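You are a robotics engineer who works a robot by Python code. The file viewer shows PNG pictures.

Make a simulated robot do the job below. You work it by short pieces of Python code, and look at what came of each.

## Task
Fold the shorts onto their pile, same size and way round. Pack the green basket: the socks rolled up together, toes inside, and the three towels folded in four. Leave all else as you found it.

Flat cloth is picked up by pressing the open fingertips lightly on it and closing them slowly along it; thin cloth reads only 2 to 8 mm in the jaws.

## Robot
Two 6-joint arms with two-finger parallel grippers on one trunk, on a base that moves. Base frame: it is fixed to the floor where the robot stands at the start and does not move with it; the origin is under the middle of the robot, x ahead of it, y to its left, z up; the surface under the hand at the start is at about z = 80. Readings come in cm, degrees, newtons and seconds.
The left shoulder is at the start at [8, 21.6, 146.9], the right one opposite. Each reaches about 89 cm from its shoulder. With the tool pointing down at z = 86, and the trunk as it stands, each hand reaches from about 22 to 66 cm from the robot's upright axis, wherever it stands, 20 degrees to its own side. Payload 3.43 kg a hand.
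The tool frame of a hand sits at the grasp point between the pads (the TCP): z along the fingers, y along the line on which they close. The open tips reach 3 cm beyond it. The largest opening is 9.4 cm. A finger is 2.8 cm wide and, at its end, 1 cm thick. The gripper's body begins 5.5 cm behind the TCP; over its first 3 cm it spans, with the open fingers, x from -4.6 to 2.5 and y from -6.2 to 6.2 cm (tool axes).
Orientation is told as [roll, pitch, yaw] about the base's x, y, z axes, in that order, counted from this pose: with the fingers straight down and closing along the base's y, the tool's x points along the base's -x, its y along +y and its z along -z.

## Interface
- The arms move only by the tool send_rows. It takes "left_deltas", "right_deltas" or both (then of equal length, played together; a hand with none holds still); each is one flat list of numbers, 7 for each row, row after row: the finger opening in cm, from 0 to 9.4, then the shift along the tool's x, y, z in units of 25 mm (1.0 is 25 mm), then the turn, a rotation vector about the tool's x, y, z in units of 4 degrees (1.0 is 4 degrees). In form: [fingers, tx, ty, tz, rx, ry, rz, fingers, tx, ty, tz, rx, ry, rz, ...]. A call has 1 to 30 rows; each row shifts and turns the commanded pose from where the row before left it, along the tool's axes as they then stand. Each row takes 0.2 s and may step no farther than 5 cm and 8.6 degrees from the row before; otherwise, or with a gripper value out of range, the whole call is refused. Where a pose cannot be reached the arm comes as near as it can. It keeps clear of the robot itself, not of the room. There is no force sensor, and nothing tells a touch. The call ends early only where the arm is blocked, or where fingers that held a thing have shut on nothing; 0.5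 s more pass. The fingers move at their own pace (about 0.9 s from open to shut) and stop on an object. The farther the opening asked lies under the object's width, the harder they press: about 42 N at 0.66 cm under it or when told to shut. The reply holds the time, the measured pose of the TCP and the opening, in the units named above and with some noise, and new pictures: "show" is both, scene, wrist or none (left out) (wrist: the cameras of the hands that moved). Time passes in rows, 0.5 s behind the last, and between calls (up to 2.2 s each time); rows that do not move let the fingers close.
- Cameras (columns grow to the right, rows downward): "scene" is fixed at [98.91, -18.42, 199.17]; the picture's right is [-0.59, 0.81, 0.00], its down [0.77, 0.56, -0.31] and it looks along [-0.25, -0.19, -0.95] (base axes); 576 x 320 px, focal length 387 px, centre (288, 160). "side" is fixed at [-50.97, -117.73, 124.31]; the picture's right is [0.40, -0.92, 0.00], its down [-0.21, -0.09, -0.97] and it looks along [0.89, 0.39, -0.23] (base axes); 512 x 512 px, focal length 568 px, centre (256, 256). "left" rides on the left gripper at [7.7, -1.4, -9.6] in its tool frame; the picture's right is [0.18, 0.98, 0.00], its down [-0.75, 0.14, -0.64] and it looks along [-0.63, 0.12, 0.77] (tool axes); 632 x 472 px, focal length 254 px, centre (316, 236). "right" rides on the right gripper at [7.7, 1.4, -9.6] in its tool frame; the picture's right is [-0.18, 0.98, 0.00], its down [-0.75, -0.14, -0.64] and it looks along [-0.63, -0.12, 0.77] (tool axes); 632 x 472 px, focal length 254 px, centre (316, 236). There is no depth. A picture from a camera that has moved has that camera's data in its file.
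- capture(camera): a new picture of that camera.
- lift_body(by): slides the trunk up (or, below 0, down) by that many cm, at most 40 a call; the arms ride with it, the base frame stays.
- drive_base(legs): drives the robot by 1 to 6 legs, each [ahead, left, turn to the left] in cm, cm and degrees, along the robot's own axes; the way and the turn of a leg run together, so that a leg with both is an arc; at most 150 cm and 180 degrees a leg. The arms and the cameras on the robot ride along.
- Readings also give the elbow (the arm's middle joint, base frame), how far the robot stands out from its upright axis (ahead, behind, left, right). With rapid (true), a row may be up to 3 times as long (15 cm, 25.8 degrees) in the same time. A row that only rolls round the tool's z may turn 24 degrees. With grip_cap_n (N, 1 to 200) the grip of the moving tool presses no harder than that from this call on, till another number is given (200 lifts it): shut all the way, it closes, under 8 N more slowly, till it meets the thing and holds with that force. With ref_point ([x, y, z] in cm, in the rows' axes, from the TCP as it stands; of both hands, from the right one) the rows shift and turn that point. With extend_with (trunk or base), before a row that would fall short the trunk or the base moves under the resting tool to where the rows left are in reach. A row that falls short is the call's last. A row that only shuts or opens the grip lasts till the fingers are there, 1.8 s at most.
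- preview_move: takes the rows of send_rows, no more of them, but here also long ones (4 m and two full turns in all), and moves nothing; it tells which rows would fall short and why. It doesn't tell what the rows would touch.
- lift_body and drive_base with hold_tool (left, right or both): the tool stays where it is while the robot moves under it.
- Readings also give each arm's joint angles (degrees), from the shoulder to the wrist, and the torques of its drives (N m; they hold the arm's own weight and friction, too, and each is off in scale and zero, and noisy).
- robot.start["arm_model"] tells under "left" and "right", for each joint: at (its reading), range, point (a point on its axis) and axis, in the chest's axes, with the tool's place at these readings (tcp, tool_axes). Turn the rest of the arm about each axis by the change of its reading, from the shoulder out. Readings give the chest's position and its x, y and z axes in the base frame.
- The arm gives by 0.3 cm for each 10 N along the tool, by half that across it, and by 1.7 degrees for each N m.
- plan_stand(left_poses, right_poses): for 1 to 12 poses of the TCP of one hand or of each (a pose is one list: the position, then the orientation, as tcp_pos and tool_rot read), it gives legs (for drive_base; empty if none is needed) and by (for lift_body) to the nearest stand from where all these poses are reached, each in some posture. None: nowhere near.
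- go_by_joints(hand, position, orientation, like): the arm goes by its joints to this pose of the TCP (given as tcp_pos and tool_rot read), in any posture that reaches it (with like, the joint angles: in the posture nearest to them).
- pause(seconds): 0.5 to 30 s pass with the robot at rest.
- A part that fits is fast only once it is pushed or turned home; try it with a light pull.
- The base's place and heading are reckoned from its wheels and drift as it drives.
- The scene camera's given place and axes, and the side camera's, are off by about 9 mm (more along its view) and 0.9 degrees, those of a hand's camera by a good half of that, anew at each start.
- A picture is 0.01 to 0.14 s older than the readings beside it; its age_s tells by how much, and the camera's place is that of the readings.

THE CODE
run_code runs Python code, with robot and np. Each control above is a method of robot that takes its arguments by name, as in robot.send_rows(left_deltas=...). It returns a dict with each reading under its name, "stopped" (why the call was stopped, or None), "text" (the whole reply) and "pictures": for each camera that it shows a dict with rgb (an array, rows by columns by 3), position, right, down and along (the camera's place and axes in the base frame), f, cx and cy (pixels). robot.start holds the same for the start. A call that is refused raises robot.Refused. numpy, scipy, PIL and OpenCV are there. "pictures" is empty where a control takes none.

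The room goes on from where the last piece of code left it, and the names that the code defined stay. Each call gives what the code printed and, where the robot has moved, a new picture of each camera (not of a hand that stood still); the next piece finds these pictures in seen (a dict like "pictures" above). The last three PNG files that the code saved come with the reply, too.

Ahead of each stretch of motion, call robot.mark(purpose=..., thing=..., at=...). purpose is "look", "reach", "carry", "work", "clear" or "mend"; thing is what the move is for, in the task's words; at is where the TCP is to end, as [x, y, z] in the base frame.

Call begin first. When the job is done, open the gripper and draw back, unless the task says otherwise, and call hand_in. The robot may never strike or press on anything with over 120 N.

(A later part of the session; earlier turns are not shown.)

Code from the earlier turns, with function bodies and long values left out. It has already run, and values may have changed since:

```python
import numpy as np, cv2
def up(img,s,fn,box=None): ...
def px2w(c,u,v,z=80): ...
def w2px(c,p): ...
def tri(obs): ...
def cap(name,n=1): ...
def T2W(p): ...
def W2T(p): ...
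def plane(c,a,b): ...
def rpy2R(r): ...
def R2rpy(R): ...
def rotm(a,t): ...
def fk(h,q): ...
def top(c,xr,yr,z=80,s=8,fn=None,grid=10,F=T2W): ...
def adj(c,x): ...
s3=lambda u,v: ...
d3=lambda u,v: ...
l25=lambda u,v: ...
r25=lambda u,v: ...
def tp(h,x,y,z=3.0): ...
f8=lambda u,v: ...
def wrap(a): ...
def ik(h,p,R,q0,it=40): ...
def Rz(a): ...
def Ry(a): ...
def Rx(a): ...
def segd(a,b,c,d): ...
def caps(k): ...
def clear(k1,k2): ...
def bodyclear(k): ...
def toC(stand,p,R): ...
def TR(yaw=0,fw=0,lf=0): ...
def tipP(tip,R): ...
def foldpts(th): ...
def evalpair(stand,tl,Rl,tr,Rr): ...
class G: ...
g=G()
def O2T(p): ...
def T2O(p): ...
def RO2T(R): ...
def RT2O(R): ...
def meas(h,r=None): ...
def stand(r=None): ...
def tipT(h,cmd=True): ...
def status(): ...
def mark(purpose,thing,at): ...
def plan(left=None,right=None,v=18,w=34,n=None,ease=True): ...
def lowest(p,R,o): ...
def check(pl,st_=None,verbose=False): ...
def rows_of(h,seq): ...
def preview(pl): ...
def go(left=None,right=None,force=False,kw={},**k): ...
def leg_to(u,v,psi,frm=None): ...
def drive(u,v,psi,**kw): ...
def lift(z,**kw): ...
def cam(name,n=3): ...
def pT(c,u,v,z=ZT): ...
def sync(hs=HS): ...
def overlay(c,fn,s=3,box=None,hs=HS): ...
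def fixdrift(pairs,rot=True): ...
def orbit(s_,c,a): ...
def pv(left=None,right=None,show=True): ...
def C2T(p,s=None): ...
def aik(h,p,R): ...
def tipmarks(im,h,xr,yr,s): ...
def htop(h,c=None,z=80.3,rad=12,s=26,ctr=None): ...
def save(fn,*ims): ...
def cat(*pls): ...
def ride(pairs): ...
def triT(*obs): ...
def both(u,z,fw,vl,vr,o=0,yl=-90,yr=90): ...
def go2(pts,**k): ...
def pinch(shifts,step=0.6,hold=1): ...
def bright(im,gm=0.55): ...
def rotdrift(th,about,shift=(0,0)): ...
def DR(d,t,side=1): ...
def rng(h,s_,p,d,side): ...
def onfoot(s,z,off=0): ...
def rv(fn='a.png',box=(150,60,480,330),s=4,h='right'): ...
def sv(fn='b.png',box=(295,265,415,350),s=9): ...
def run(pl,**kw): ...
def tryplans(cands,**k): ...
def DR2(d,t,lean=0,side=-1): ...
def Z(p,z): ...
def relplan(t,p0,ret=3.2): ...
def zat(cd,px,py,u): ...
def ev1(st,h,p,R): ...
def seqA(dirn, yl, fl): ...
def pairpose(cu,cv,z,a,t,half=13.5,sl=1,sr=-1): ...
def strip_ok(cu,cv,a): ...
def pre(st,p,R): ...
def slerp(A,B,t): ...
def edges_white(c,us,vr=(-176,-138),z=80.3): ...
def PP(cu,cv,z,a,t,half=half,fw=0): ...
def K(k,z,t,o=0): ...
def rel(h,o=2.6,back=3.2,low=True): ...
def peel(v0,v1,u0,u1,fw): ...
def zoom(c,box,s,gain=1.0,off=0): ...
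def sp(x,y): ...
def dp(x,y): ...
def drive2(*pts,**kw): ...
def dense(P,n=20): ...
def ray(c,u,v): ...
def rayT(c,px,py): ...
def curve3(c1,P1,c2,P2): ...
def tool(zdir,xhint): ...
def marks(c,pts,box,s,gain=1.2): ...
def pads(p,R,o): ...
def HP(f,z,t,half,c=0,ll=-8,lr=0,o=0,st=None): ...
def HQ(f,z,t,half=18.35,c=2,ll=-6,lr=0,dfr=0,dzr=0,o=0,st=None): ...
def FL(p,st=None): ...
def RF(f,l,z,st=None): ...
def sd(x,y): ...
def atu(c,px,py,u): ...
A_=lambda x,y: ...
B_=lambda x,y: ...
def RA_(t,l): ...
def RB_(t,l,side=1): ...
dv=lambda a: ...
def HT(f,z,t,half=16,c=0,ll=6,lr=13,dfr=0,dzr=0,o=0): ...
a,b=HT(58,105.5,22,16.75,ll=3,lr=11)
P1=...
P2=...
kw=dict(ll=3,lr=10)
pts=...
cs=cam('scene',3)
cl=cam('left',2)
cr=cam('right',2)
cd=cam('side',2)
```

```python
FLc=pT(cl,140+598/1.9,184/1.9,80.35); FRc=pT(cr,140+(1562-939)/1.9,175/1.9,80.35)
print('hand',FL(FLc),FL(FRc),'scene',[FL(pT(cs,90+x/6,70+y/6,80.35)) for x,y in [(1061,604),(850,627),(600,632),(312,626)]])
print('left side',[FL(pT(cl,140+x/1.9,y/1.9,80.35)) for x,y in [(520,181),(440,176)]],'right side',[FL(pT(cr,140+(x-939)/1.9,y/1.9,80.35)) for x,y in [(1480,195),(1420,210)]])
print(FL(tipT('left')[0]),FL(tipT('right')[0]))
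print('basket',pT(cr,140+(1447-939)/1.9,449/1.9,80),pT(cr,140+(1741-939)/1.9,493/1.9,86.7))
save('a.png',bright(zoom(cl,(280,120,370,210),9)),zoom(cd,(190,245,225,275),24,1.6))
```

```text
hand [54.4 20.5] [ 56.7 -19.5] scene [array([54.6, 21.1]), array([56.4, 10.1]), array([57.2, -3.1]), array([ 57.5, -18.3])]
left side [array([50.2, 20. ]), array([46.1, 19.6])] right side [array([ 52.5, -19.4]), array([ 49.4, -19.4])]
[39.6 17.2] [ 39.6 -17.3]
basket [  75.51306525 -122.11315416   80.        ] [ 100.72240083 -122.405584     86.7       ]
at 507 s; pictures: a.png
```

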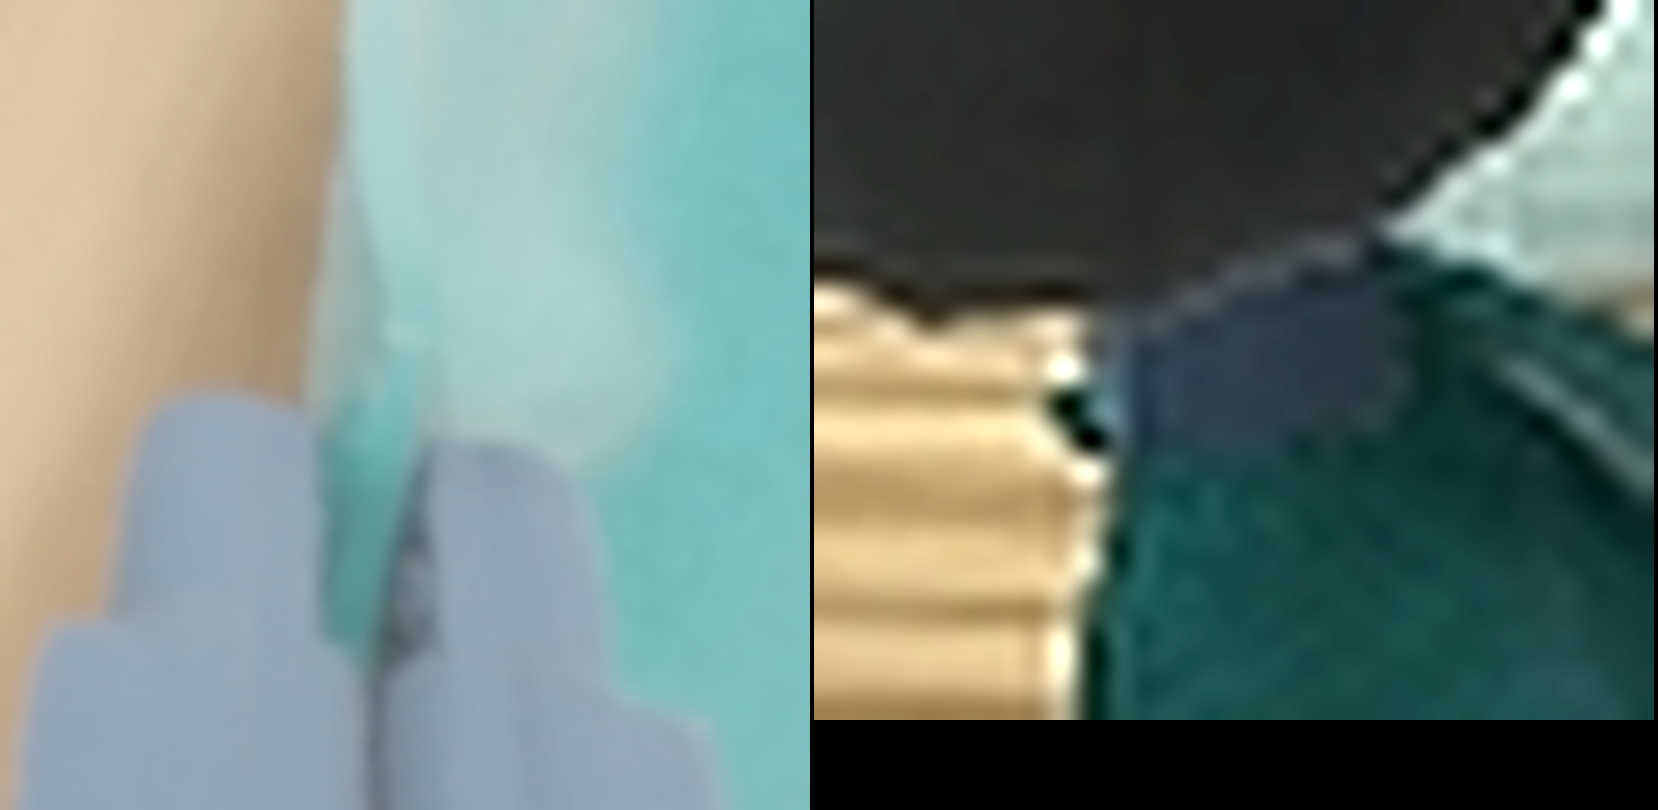

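```python
pts=[HT(43.5,91.2,2,17.3,c=0.1,dfr=0.9,ll=3,lr=9),HT(48,88.5,-9,17.4,c=0.3,dfr=1.4,ll=3,lr=8),HT(51.3,85,-17,17.45,c=0.45,dfr=1.7,ll=2,lr=7),HT(52.4,82.3,-19,17.45,c=0.45,dfr=1.7,ll=2,lr=6)]
pl=plan([p[0] for p in pts],[p[1] for p in pts],v=11,w=22); m=check(pl)
if min(m[:2])>1:
    mark('work','teal towel',(pts[-1][0][0]+pts[-1][1][0])/2)
    run(pl); status()
    cs=cam('scene',3); cl=cam('left',2); cr=cam('right',2); cd=cam('side',2)
    save('a.png',bright(zoom(cl,(140,40,480,300),2.7)),bright(zoom(cr,(140,40,480,300),2.7)))
    save('b.png',zoom(cs,(100,100,300,200),6,1.2),zoom(cd,(180,240,320,320),5,1.4))
```

```text
rows 12 min [margL margR arms bodyL bodyR tip elbow] [ 3.9  3.8 18.4  3.5  4.   1.8 26.5] at [ 5  5  0  0  0 11  1] max dq 11.0
t 510.0 stopped None stand [ 12.8 -99.2  16.8 143. ]
  left tip [ 57.71 -67.13  82.44] err [-0.04 -0.23  0.14] rpy [-19.1  -2.  -73.1] open 0.54 q [-3.4, 30.0, 0.0, 50.8, 3.1, -99.7, -86.8] tq [-1.22, 18.07, -0.82, 6.62, 0.09, -0.5, 0.14]
  right tip [ 69.44 -99.91  82.38] err [-0.03 -0.09  0.08] rpy [-18.8  -5.8 -73.2] open 0.4 q [-7.2, 35.4, 0.0, 41.0, -3.2, -95.8, 98.3] tq [0.48, 13.8, -0.28, 4.56, -0.07, -0.5, -0.04]
at 510 s; pictures: scene, right, left, side, a.png, b.png
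```

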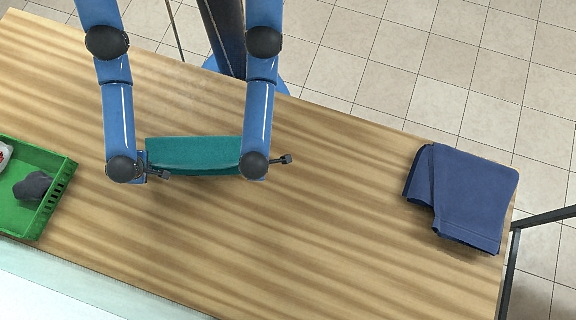

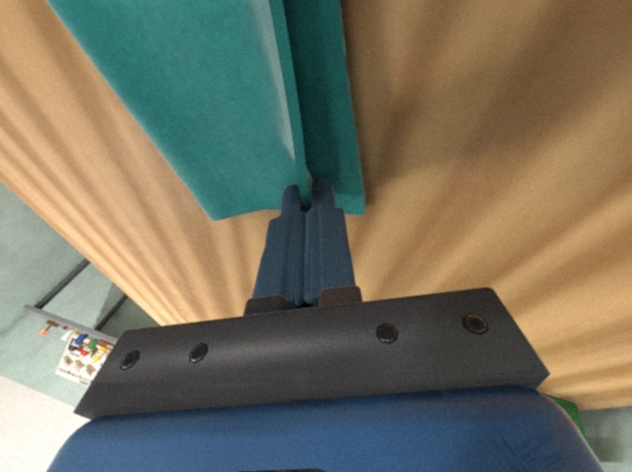

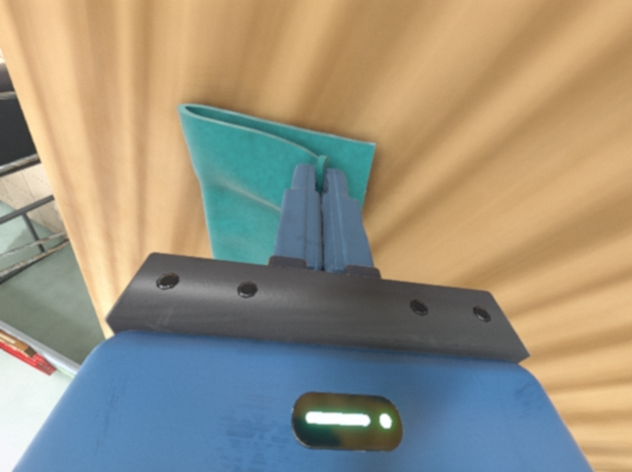

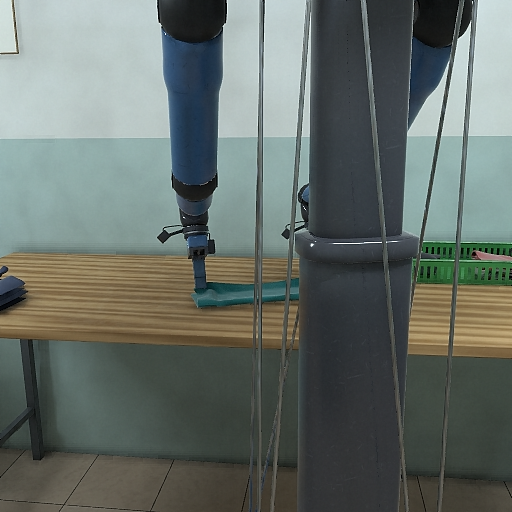

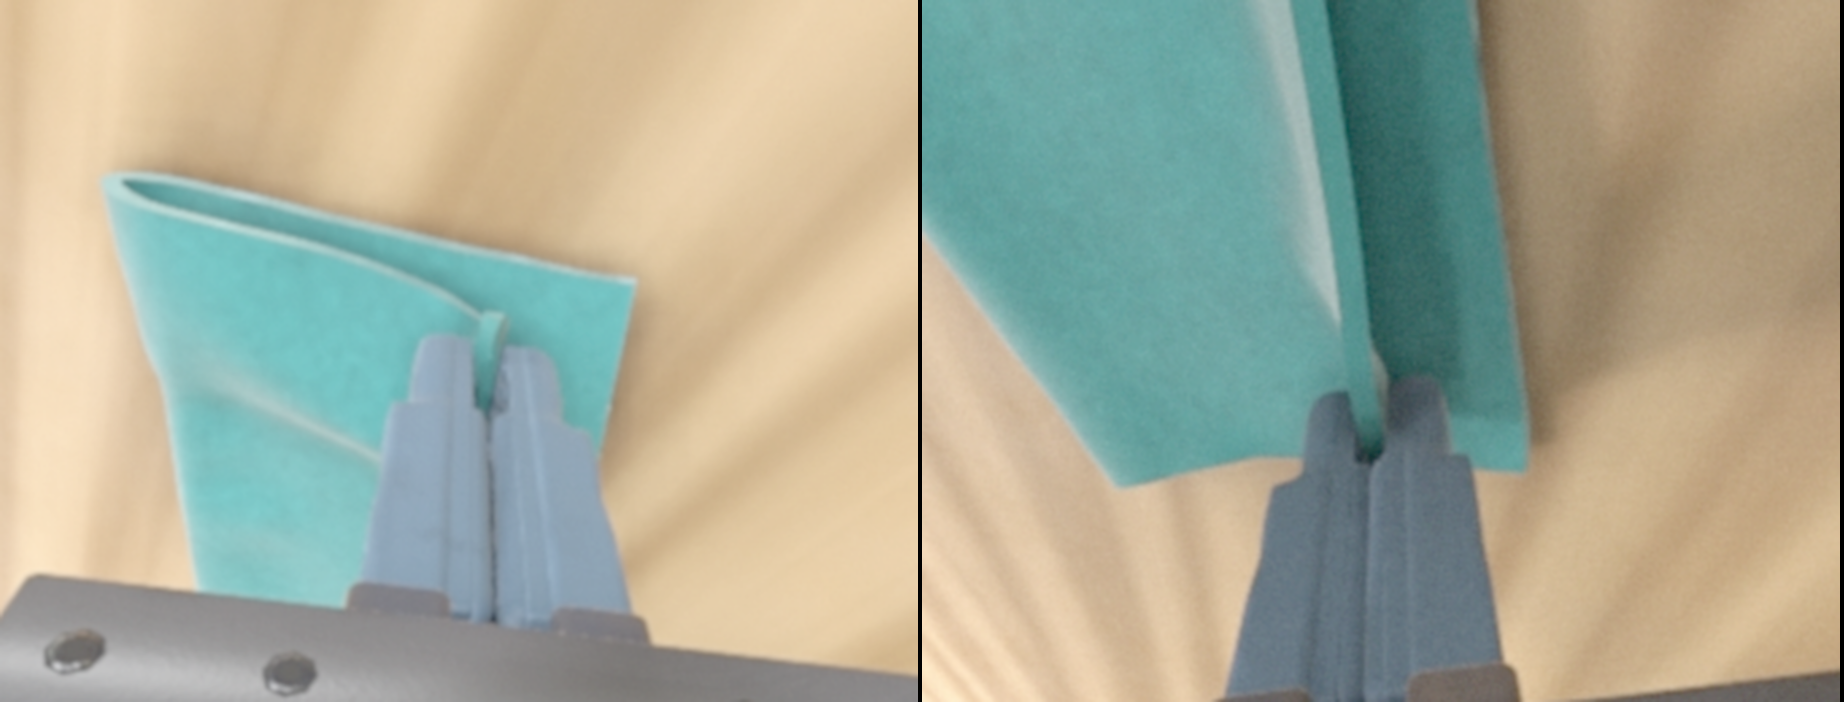

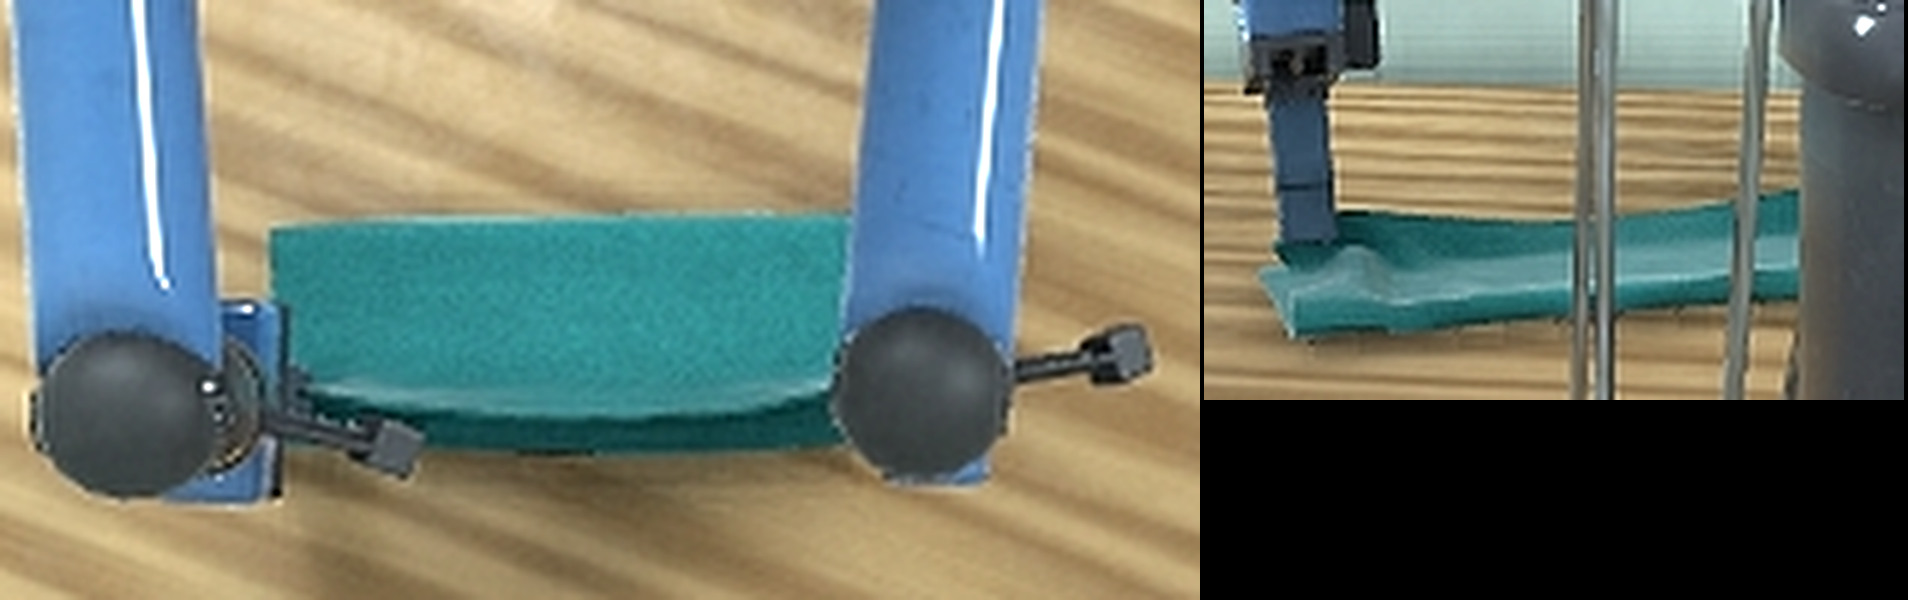

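```python
k=dict(c=0.45,ll=2,lr=6)
p0=HT(53.2,82.2,-19,17.55,dfr=1.0,c=0.55,ll=2,lr=6)
p1=HT(53.8,82.5,-19,17.55,dfr=1.0,o=3.2,**k)
p2=HT(55.0,86.5,-15,17.55,dfr=0.9,o=3.6,**k)
s=stand(); a=s[2]
Lw=[p0[0],p1[0],p2[0],(RF(55,22,93),DR2(a,8,0,1),4),(RF(54,27,99),DR2(a,30,0,1),4.5)]
Rt=TR(a+3.3,3)
Rw=[p0[1],p1[1],p2[1],(RF(53,-9,92),slerp(p2[1][1],Rt,0.45),5.5),(RF(49.7,1.3,92),Rt,7)]
pl=plan(Lw,Rw,v=13,w=38); m=check(pl)
if min(m[:2])>0.5 and m[2]>2:
    mark('clear','teal towel',Rw[-1][0]); run(pl); status()
    cs=cam('scene',3); cr=cam('right',2); cd=cam('side',2)
    save('a.png',bright(zoom(cr,(0,0,632,300),2.6)))
    save('b.png',zoom(cs,(120,100,300,200),8,1.2))
```

```text
rows 21 min [margL margR arms bodyL bodyR tip elbow] [ 8.8  3.5 13.6  7.5  8.7  1.6 26.9] at [ 6 10 20 20 20  1 20] max dq 10.0
t 515.2 stopped None stand [ 12.8 -99.2  16.8 143. ]
  left tip [ 56.69 -57.96  99.12] err [ 0.02 -0.24  0.12] rpy [ 29.7   0.  -73. ] open 4.39 q [8.5, 2.5, 0.0, 117.4, 4.1, -90.4, -97.3] tq [-0.71, 11.02, -1.31, 7.46, 0.18, 0.67, 0.12]
  right tip [ 59.94 -83.63  92.07] err [-0.04 -0.07  0.07] rpy [-0.8 -2.8 20. ] open 6.97 q [-29.7, 18.7, 0.0, 88.3, -2.1, -104.8, 25.9] tq [0.29, 11.16, -0.25, 5.49, -0.03, 0.03, 0.0]
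at 515 s; pictures: scene, right, left, side, a.png, b.png
```

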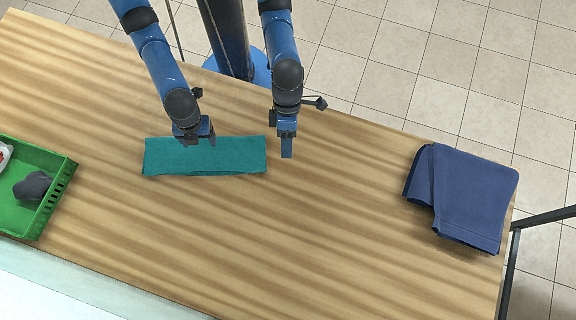

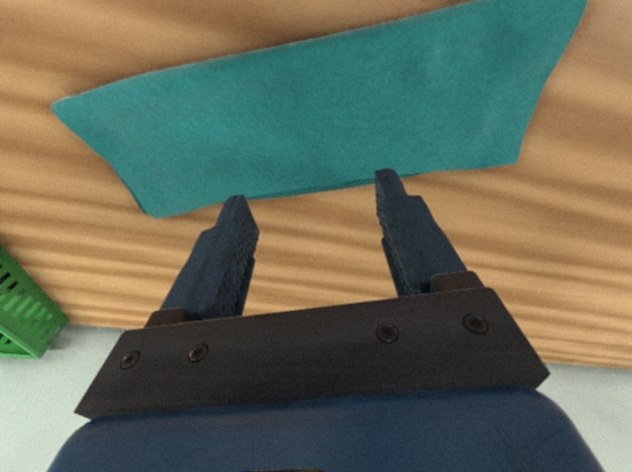

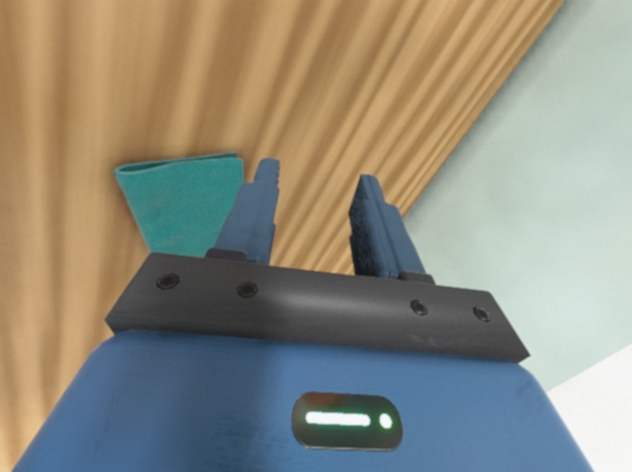

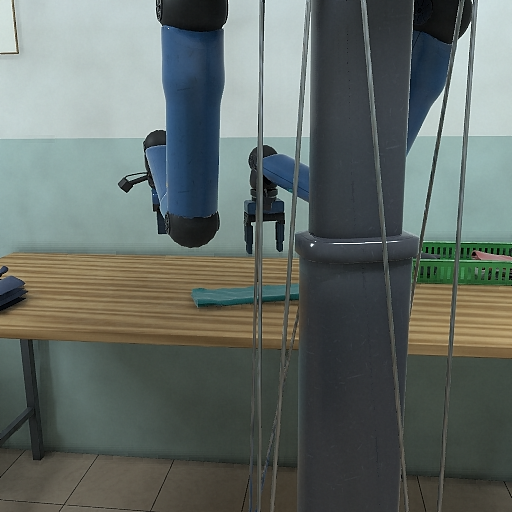

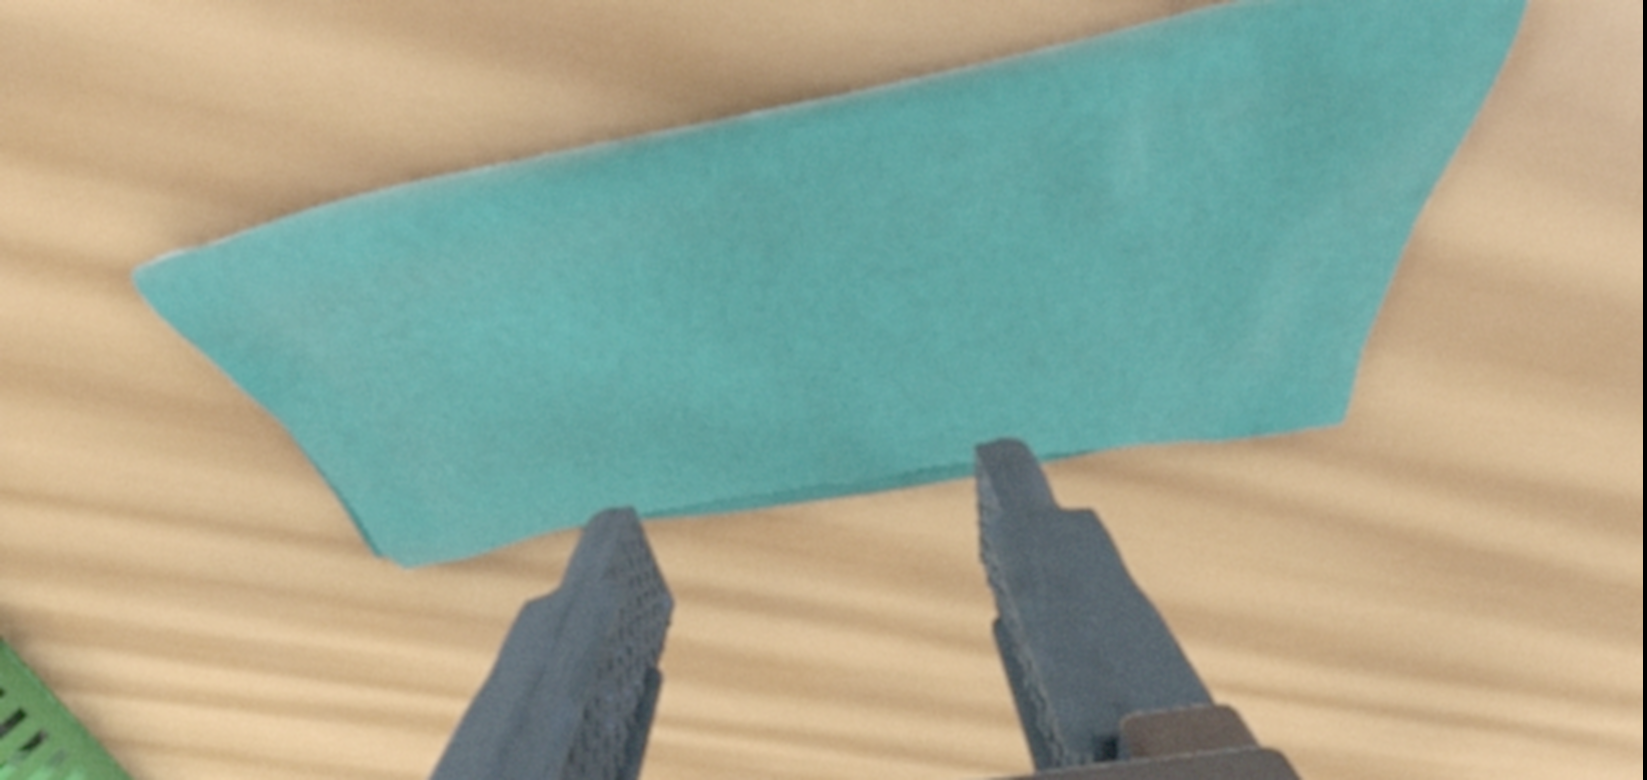

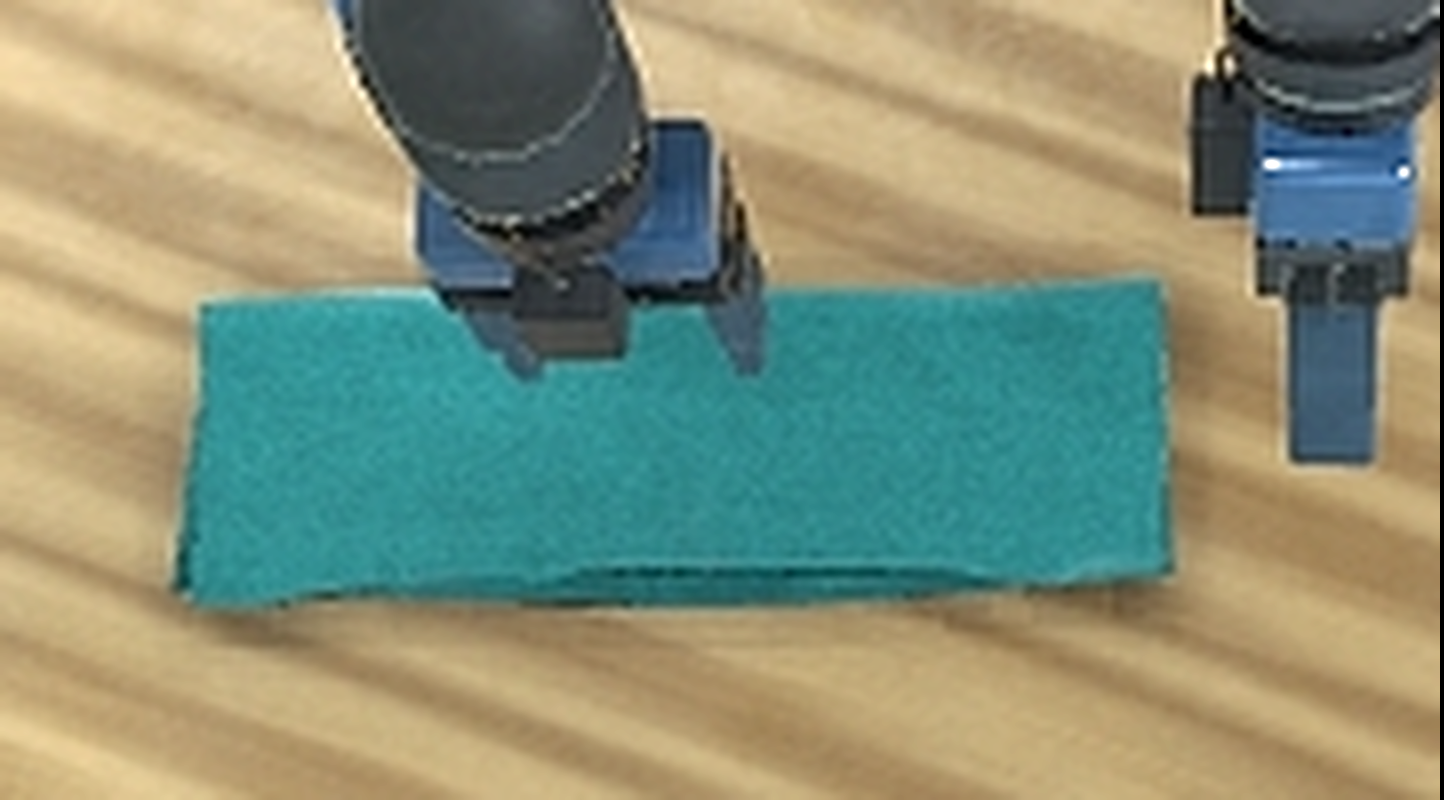

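```python
S=[pT(cs,120+x/8,100+y/8,z) for x,y,z in [(200,303,81.3),(175,592,80.4),(198,608,80.7),(1173,573,80.6),(1162,280,81.3)]]
print([FL(p) for p in S])
H=[pT(cr,x/2.6,y/2.6,z) for x,y,z in [(133,272,81.2),(280,422,80.7),(375,555,80.4),(408,568,80.7),(1345,420,80.7),(1410,240,80.7),(1528,5,81.2),(780,112,81),(820,483,80.7),(820,500,80.4)]]
print([FL(p) for p in H])
print('basket far rim corner',pT(cr,38,358,86.7),'bottom',pT(cr,68,321,80))
```

```text
[array([ 45.5, -18.9]), array([ 57.4, -18.4]), array([ 58.1, -17.2]), array([55. , 21.1]), array([42.8, 20. ])]
[array([ 44.7, -19.7]), array([ 50.2, -19.1]), array([ 56.7, -19.6]), array([ 57.4, -18.3]), array([55.3, 20.4]), array([49.2, 20. ]), array([43.8, 20.1]), array([43.5,  1.1]), array([55.5,  0.6]), array([56.4,  0.5])]
basket far rim corner [ 102.12267645 -123.44850617   86.7       ] bottom [ 102.20075932 -123.31251676   80.        ]
at 515 s; pictures: none, as the robot has not moved
```

```python
path=[(84,-120,108,10,5),(84,-140,108,10,-2),(85,-160,107.5,10,-14),(85.5,-162,104.5,9,-20),(85.5,-159,103,9,-26),(85,-155,100.5,8,-30),(85,-151.5,97,7,-32),(85,-148,93,6,-34),(85,-145,89.5,6,-36),(85,-142.3,86.8,6,-38),(85,-139.5,90,6,-38)]
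for st in [(13.8,-136,16.8,143),(13.8,-136,23,143),(13.8,-131,16.8,143),(13.8,-134,10,143),(13.8,-130,25,143)]:
    r=[ev1(st,'right',(u,v,z),TR(0,fw,lf)) for (u,v,z,fw,lf) in path]
    print('  ',st,np.round([x[0] for x in r],0),round(min(x[1] for x in r),1), 'tug',round(ev1(st,'right',(90.5,-157,86),TR(0,8,9))[0],1),round(ev1(st,'right',(90.5,-159,87),TR(0,12,25))[0],1))
for f,l,z,fw in [(49.6,0,90,5),(49.6,0,95,8),(54,-3,99,12),(60,-8,103,12),(66,-14,108,10),(69,-18,108,10)]:
    print((f,l,z,fw),np.round(ev1(stand(),'right',RF(f,l,z),TR(stand()[2]-5,fw))[:2],1),RF(f,l,z).round(1))
```

```text
(13.8, -136, 16.8, 143) [ 15.   2.   4.   9.  11.  13.  17.  12.  -3. -17. -15.] 21.0 tug -2.5 -5.4
   (13.8, -136, 23, 143) [11. -1.  2.  8. 10. 11. 15. 20.  7. -7. -4.] 20.4 tug 4.8 0.7
   (13.8, -131, 16.8, 143) [11.  0.  5. 11. 13. 15. 18. 19.  4. -9. -5.] 21.0 tug -5.7 -11.4
   (13.8, -134, 10, 143) [ 19.   5.   7.  12.  15.  16.  20.   4. -11. -25. -22.] 21.7 tug -12.6 -15.4
   (13.8, -130, 25, 143) [ 5. -3.  3. 10. 12. 14. 16. 21. 19.  5. 10.] 20.1 tug 1.8 -6.2
(49.6, 0, 90, 5) [14.4  8.1] [ 60.3 -84.8  90. ]
(49.6, 0, 95, 8) [7.6 8. ] [ 60.3 -84.8  95. ]
(54, -3, 99, 12) [ 6.1 10. ] [ 65.4 -86.4  99. ]
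(60, -8, 103, 12) [ 4.2 14.3] [ 72.5 -89.5 103. ]
(66, -14, 108, 10) [ 2.  20.3] [ 80.  -93.5 108. ]
(69, -18, 108, 10) [ 5.9 22.8] [ 84.1 -96.4 108. ]
at 515 s; pictures: none, as the robot has not moved
```

```python
a=stand()[2]; Rp=TR(a+3.4,4); C=RF(49.6,-0.1,80.33)
mark('reach','teal towel',C)
go(right=[(C+[0,0,2.2],Rp,7),(C,Rp,7)],v=11); status()
cr=cam('right',2); im0=bright(zoom(cr,(60,40,600,330),1.7))
err=tipT('right')[0]; print(g.r['text'][:0])
save('a.png',im0)
```

```text
rows 8 min [margL margR arms bodyL bodyR tip elbow] [25.2 11.5 14.   7.5  8.2  0.1 26.9] at [0 0 0 0 4 7 0] max dq 4.0
t 517.1 stopped None stand [ 12.7 -99.3  16.8 143. ]
  left tip [ 56.6  -58.02  99.19] err [-0.07 -0.3   0.19] rpy [ 29.8   0.  -73. ] open 4.39 q [8.6, 2.5, 0.0, 117.3, 4.1, -90.4, -97.3] tq [-0.77, 10.88, -0.76, 7.69, 0.11, 0.62, 0.08]
  right tip [ 60.25 -84.94  80.76] err [-0.06 -0.01  0.43] rpy [-1.1 -3.9 20. ] open 6.97 q [-28.6, 16.9, 0.0, 70.3, -2.7, -84.3, 25.6] tq [0.36, 8.55, -0.14, 3.7, 0.06, 0.17, -0.03]
at 517 s; pictures: scene, right, side, a.png
```

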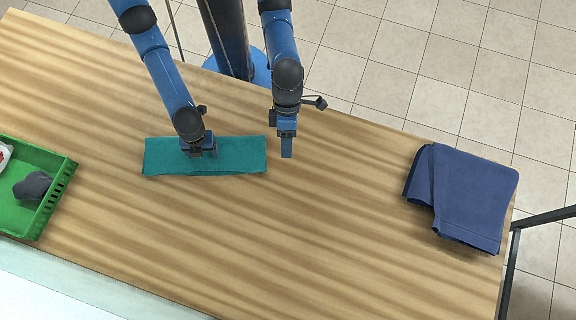

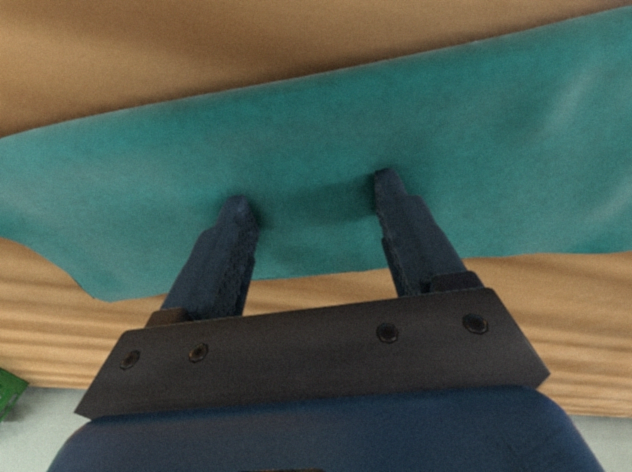

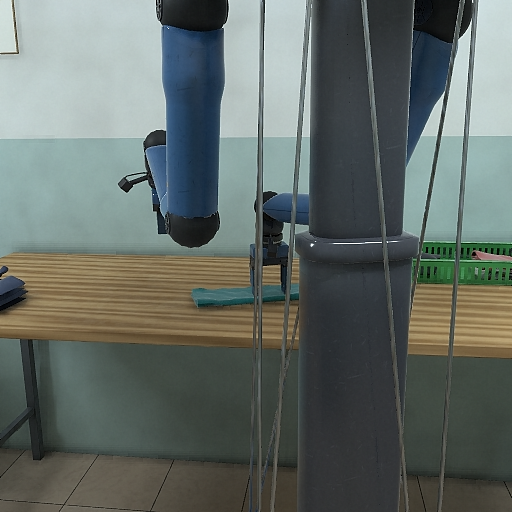

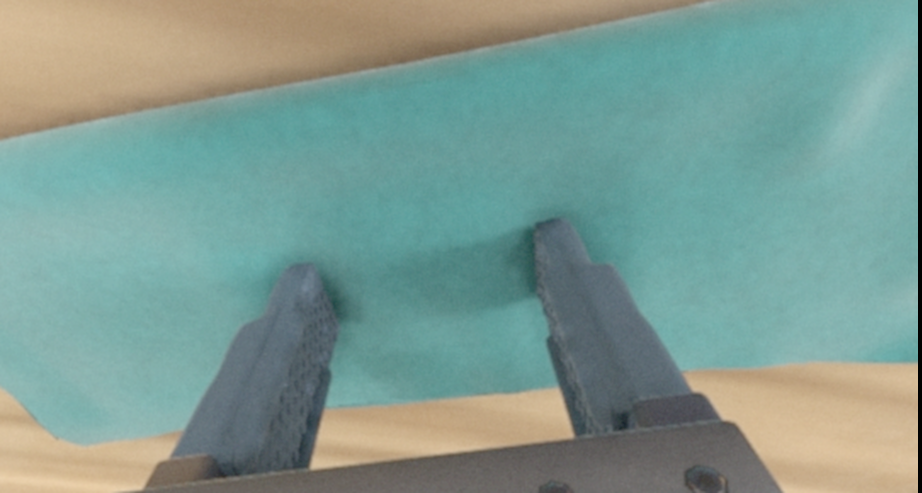

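```python
sh=-1.4*dv(a+3.4+90)
mark('work','teal towel',C+sh)
run(pinch({'right':sh},step=0.8)); status()
cr=cam('right',2); cs=cam('scene',2); cd=cam('side',2)
save('a.png',bright(zoom(cr,(60,40,600,330),2.8)))
save('b.png',zoom(cs,(120,100,300,200),7,1.2))
```

```text
t 519.4 stopped None stand [ 12.7 -99.2  16.8 143. ]
  left tip [ 56.61 -57.95  99.16] err [-0.05 -0.23  0.16] rpy [ 29.8   0.  -73. ] open 4.39 q [8.6, 2.5, 0.0, 117.4, 4.1, -90.4, -97.3] tq [-1.69, 10.88, -0.73, 7.7, 0.08, 0.48, 0.11]
  right tip [ 60.75 -86.13  80.76] err [-0.04  0.11  0.44] rpy [-1.1 -3.8 20.3] open 1.01 q [-27.0, 16.0, 0.0, 71.8, -2.5, -84.7, 23.7] tq [1.28, 7.84, -0.27, 3.37, -0.41, -0.34, -0.02]
at 519 s; pictures: scene, right, side, a.png, b.png
```

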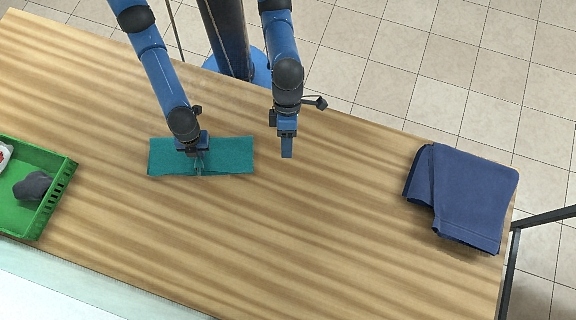

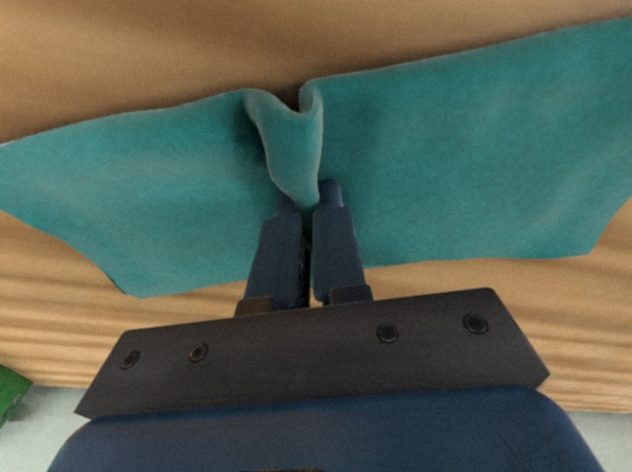

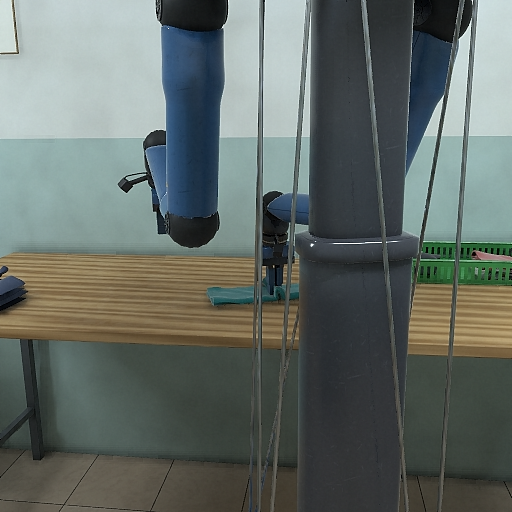

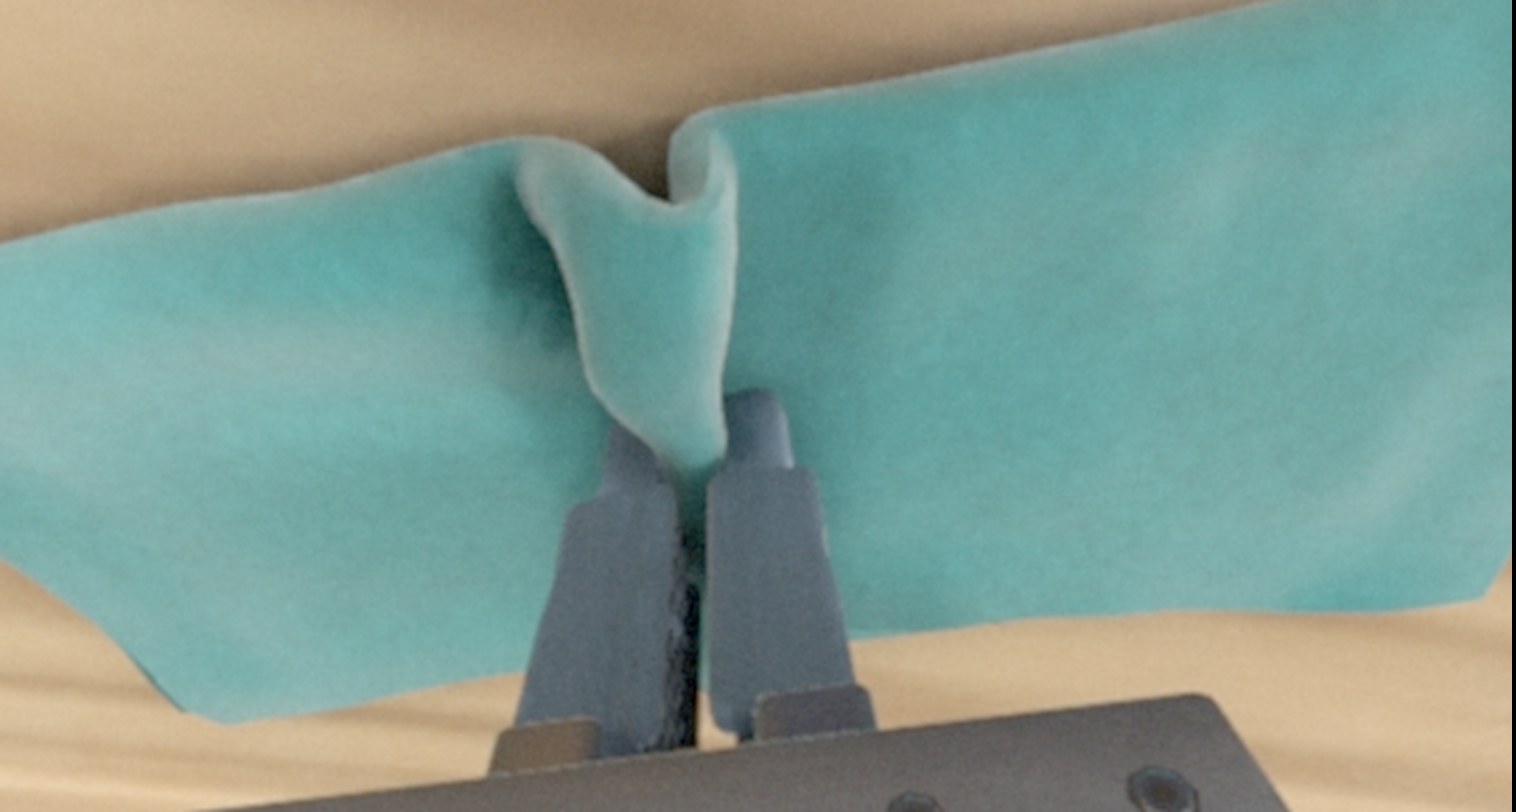

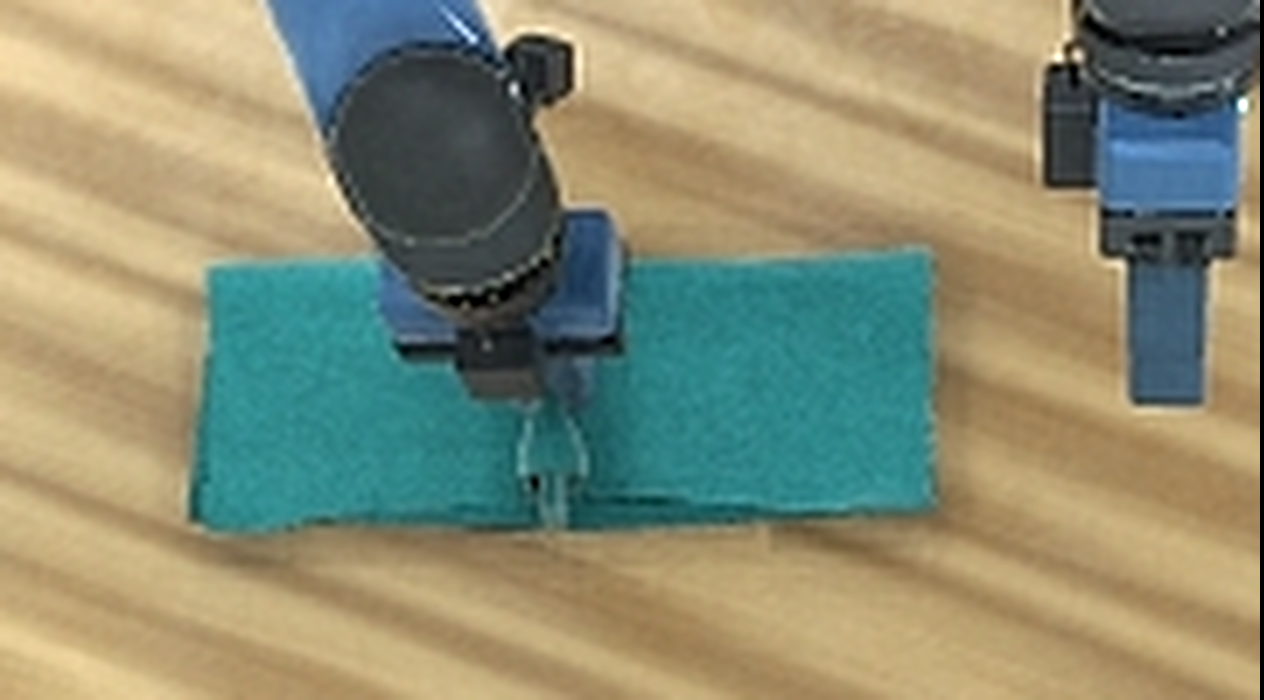

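```python
p,R=tipT('right')
W=[(RF(50,-1.5,90),TR(a+3.4,6),0),(RF(52,-1.8,98),TR(a+2,11),0),(RF(59,-3,103),TR(a-2,12,2),0),(RF(67,-5,106.8),TR(a-8,10,3),0)]
pl=plan(right=W,v=14,w=25); m=check(pl)
if min(m[:2])>0.5:
    mark('carry','teal towel',W[-1][0]); run(pl); status()
    cs=cam('scene',1); cr=cam('right',1); cd=cam('side',1)
    save('a.png',bright(zoom(cr,(150,0,500,300),3)))
    save('b.png',zoom(cs,(80,140,230,230),6,1.3),zoom(cd,(250,170,340,300),6,1.6))
```

```text
rows 15 min [margL margR arms bodyL bodyR tip elbow] [25.2  4.5 15.3  7.6  8.1  1.2 26.9] at [0 8 6 0 3 0 0] max dq 5.0
t 522.7 stopped None stand [ 12.8 -99.2  16.8 143. ]
  left tip [ 56.69 -57.94  99.11] err [ 0.03 -0.22  0.11] rpy [ 29.7   0.  -73. ] open 4.39 q [8.6, 2.5, 0.0, 117.4, 4.1, -90.4, -97.3] tq [-1.1, 11.35, -1.11, 7.43, 0.12, 0.57, 0.09]
  right tip [ 78.25 -84.75 106.94] err [-0.02 -0.18  0.14] rpy [  1.6 -10.4   8.7] open 1.0 q [-16.7, 42.2, 0.0, 75.5, -3.0, -107.5, 23.4] tq [0.41, 15.35, -0.12, 5.74, -0.13, 0.21, 0.03]
at 523 s; pictures: scene, right, side, a.png, b.png
```

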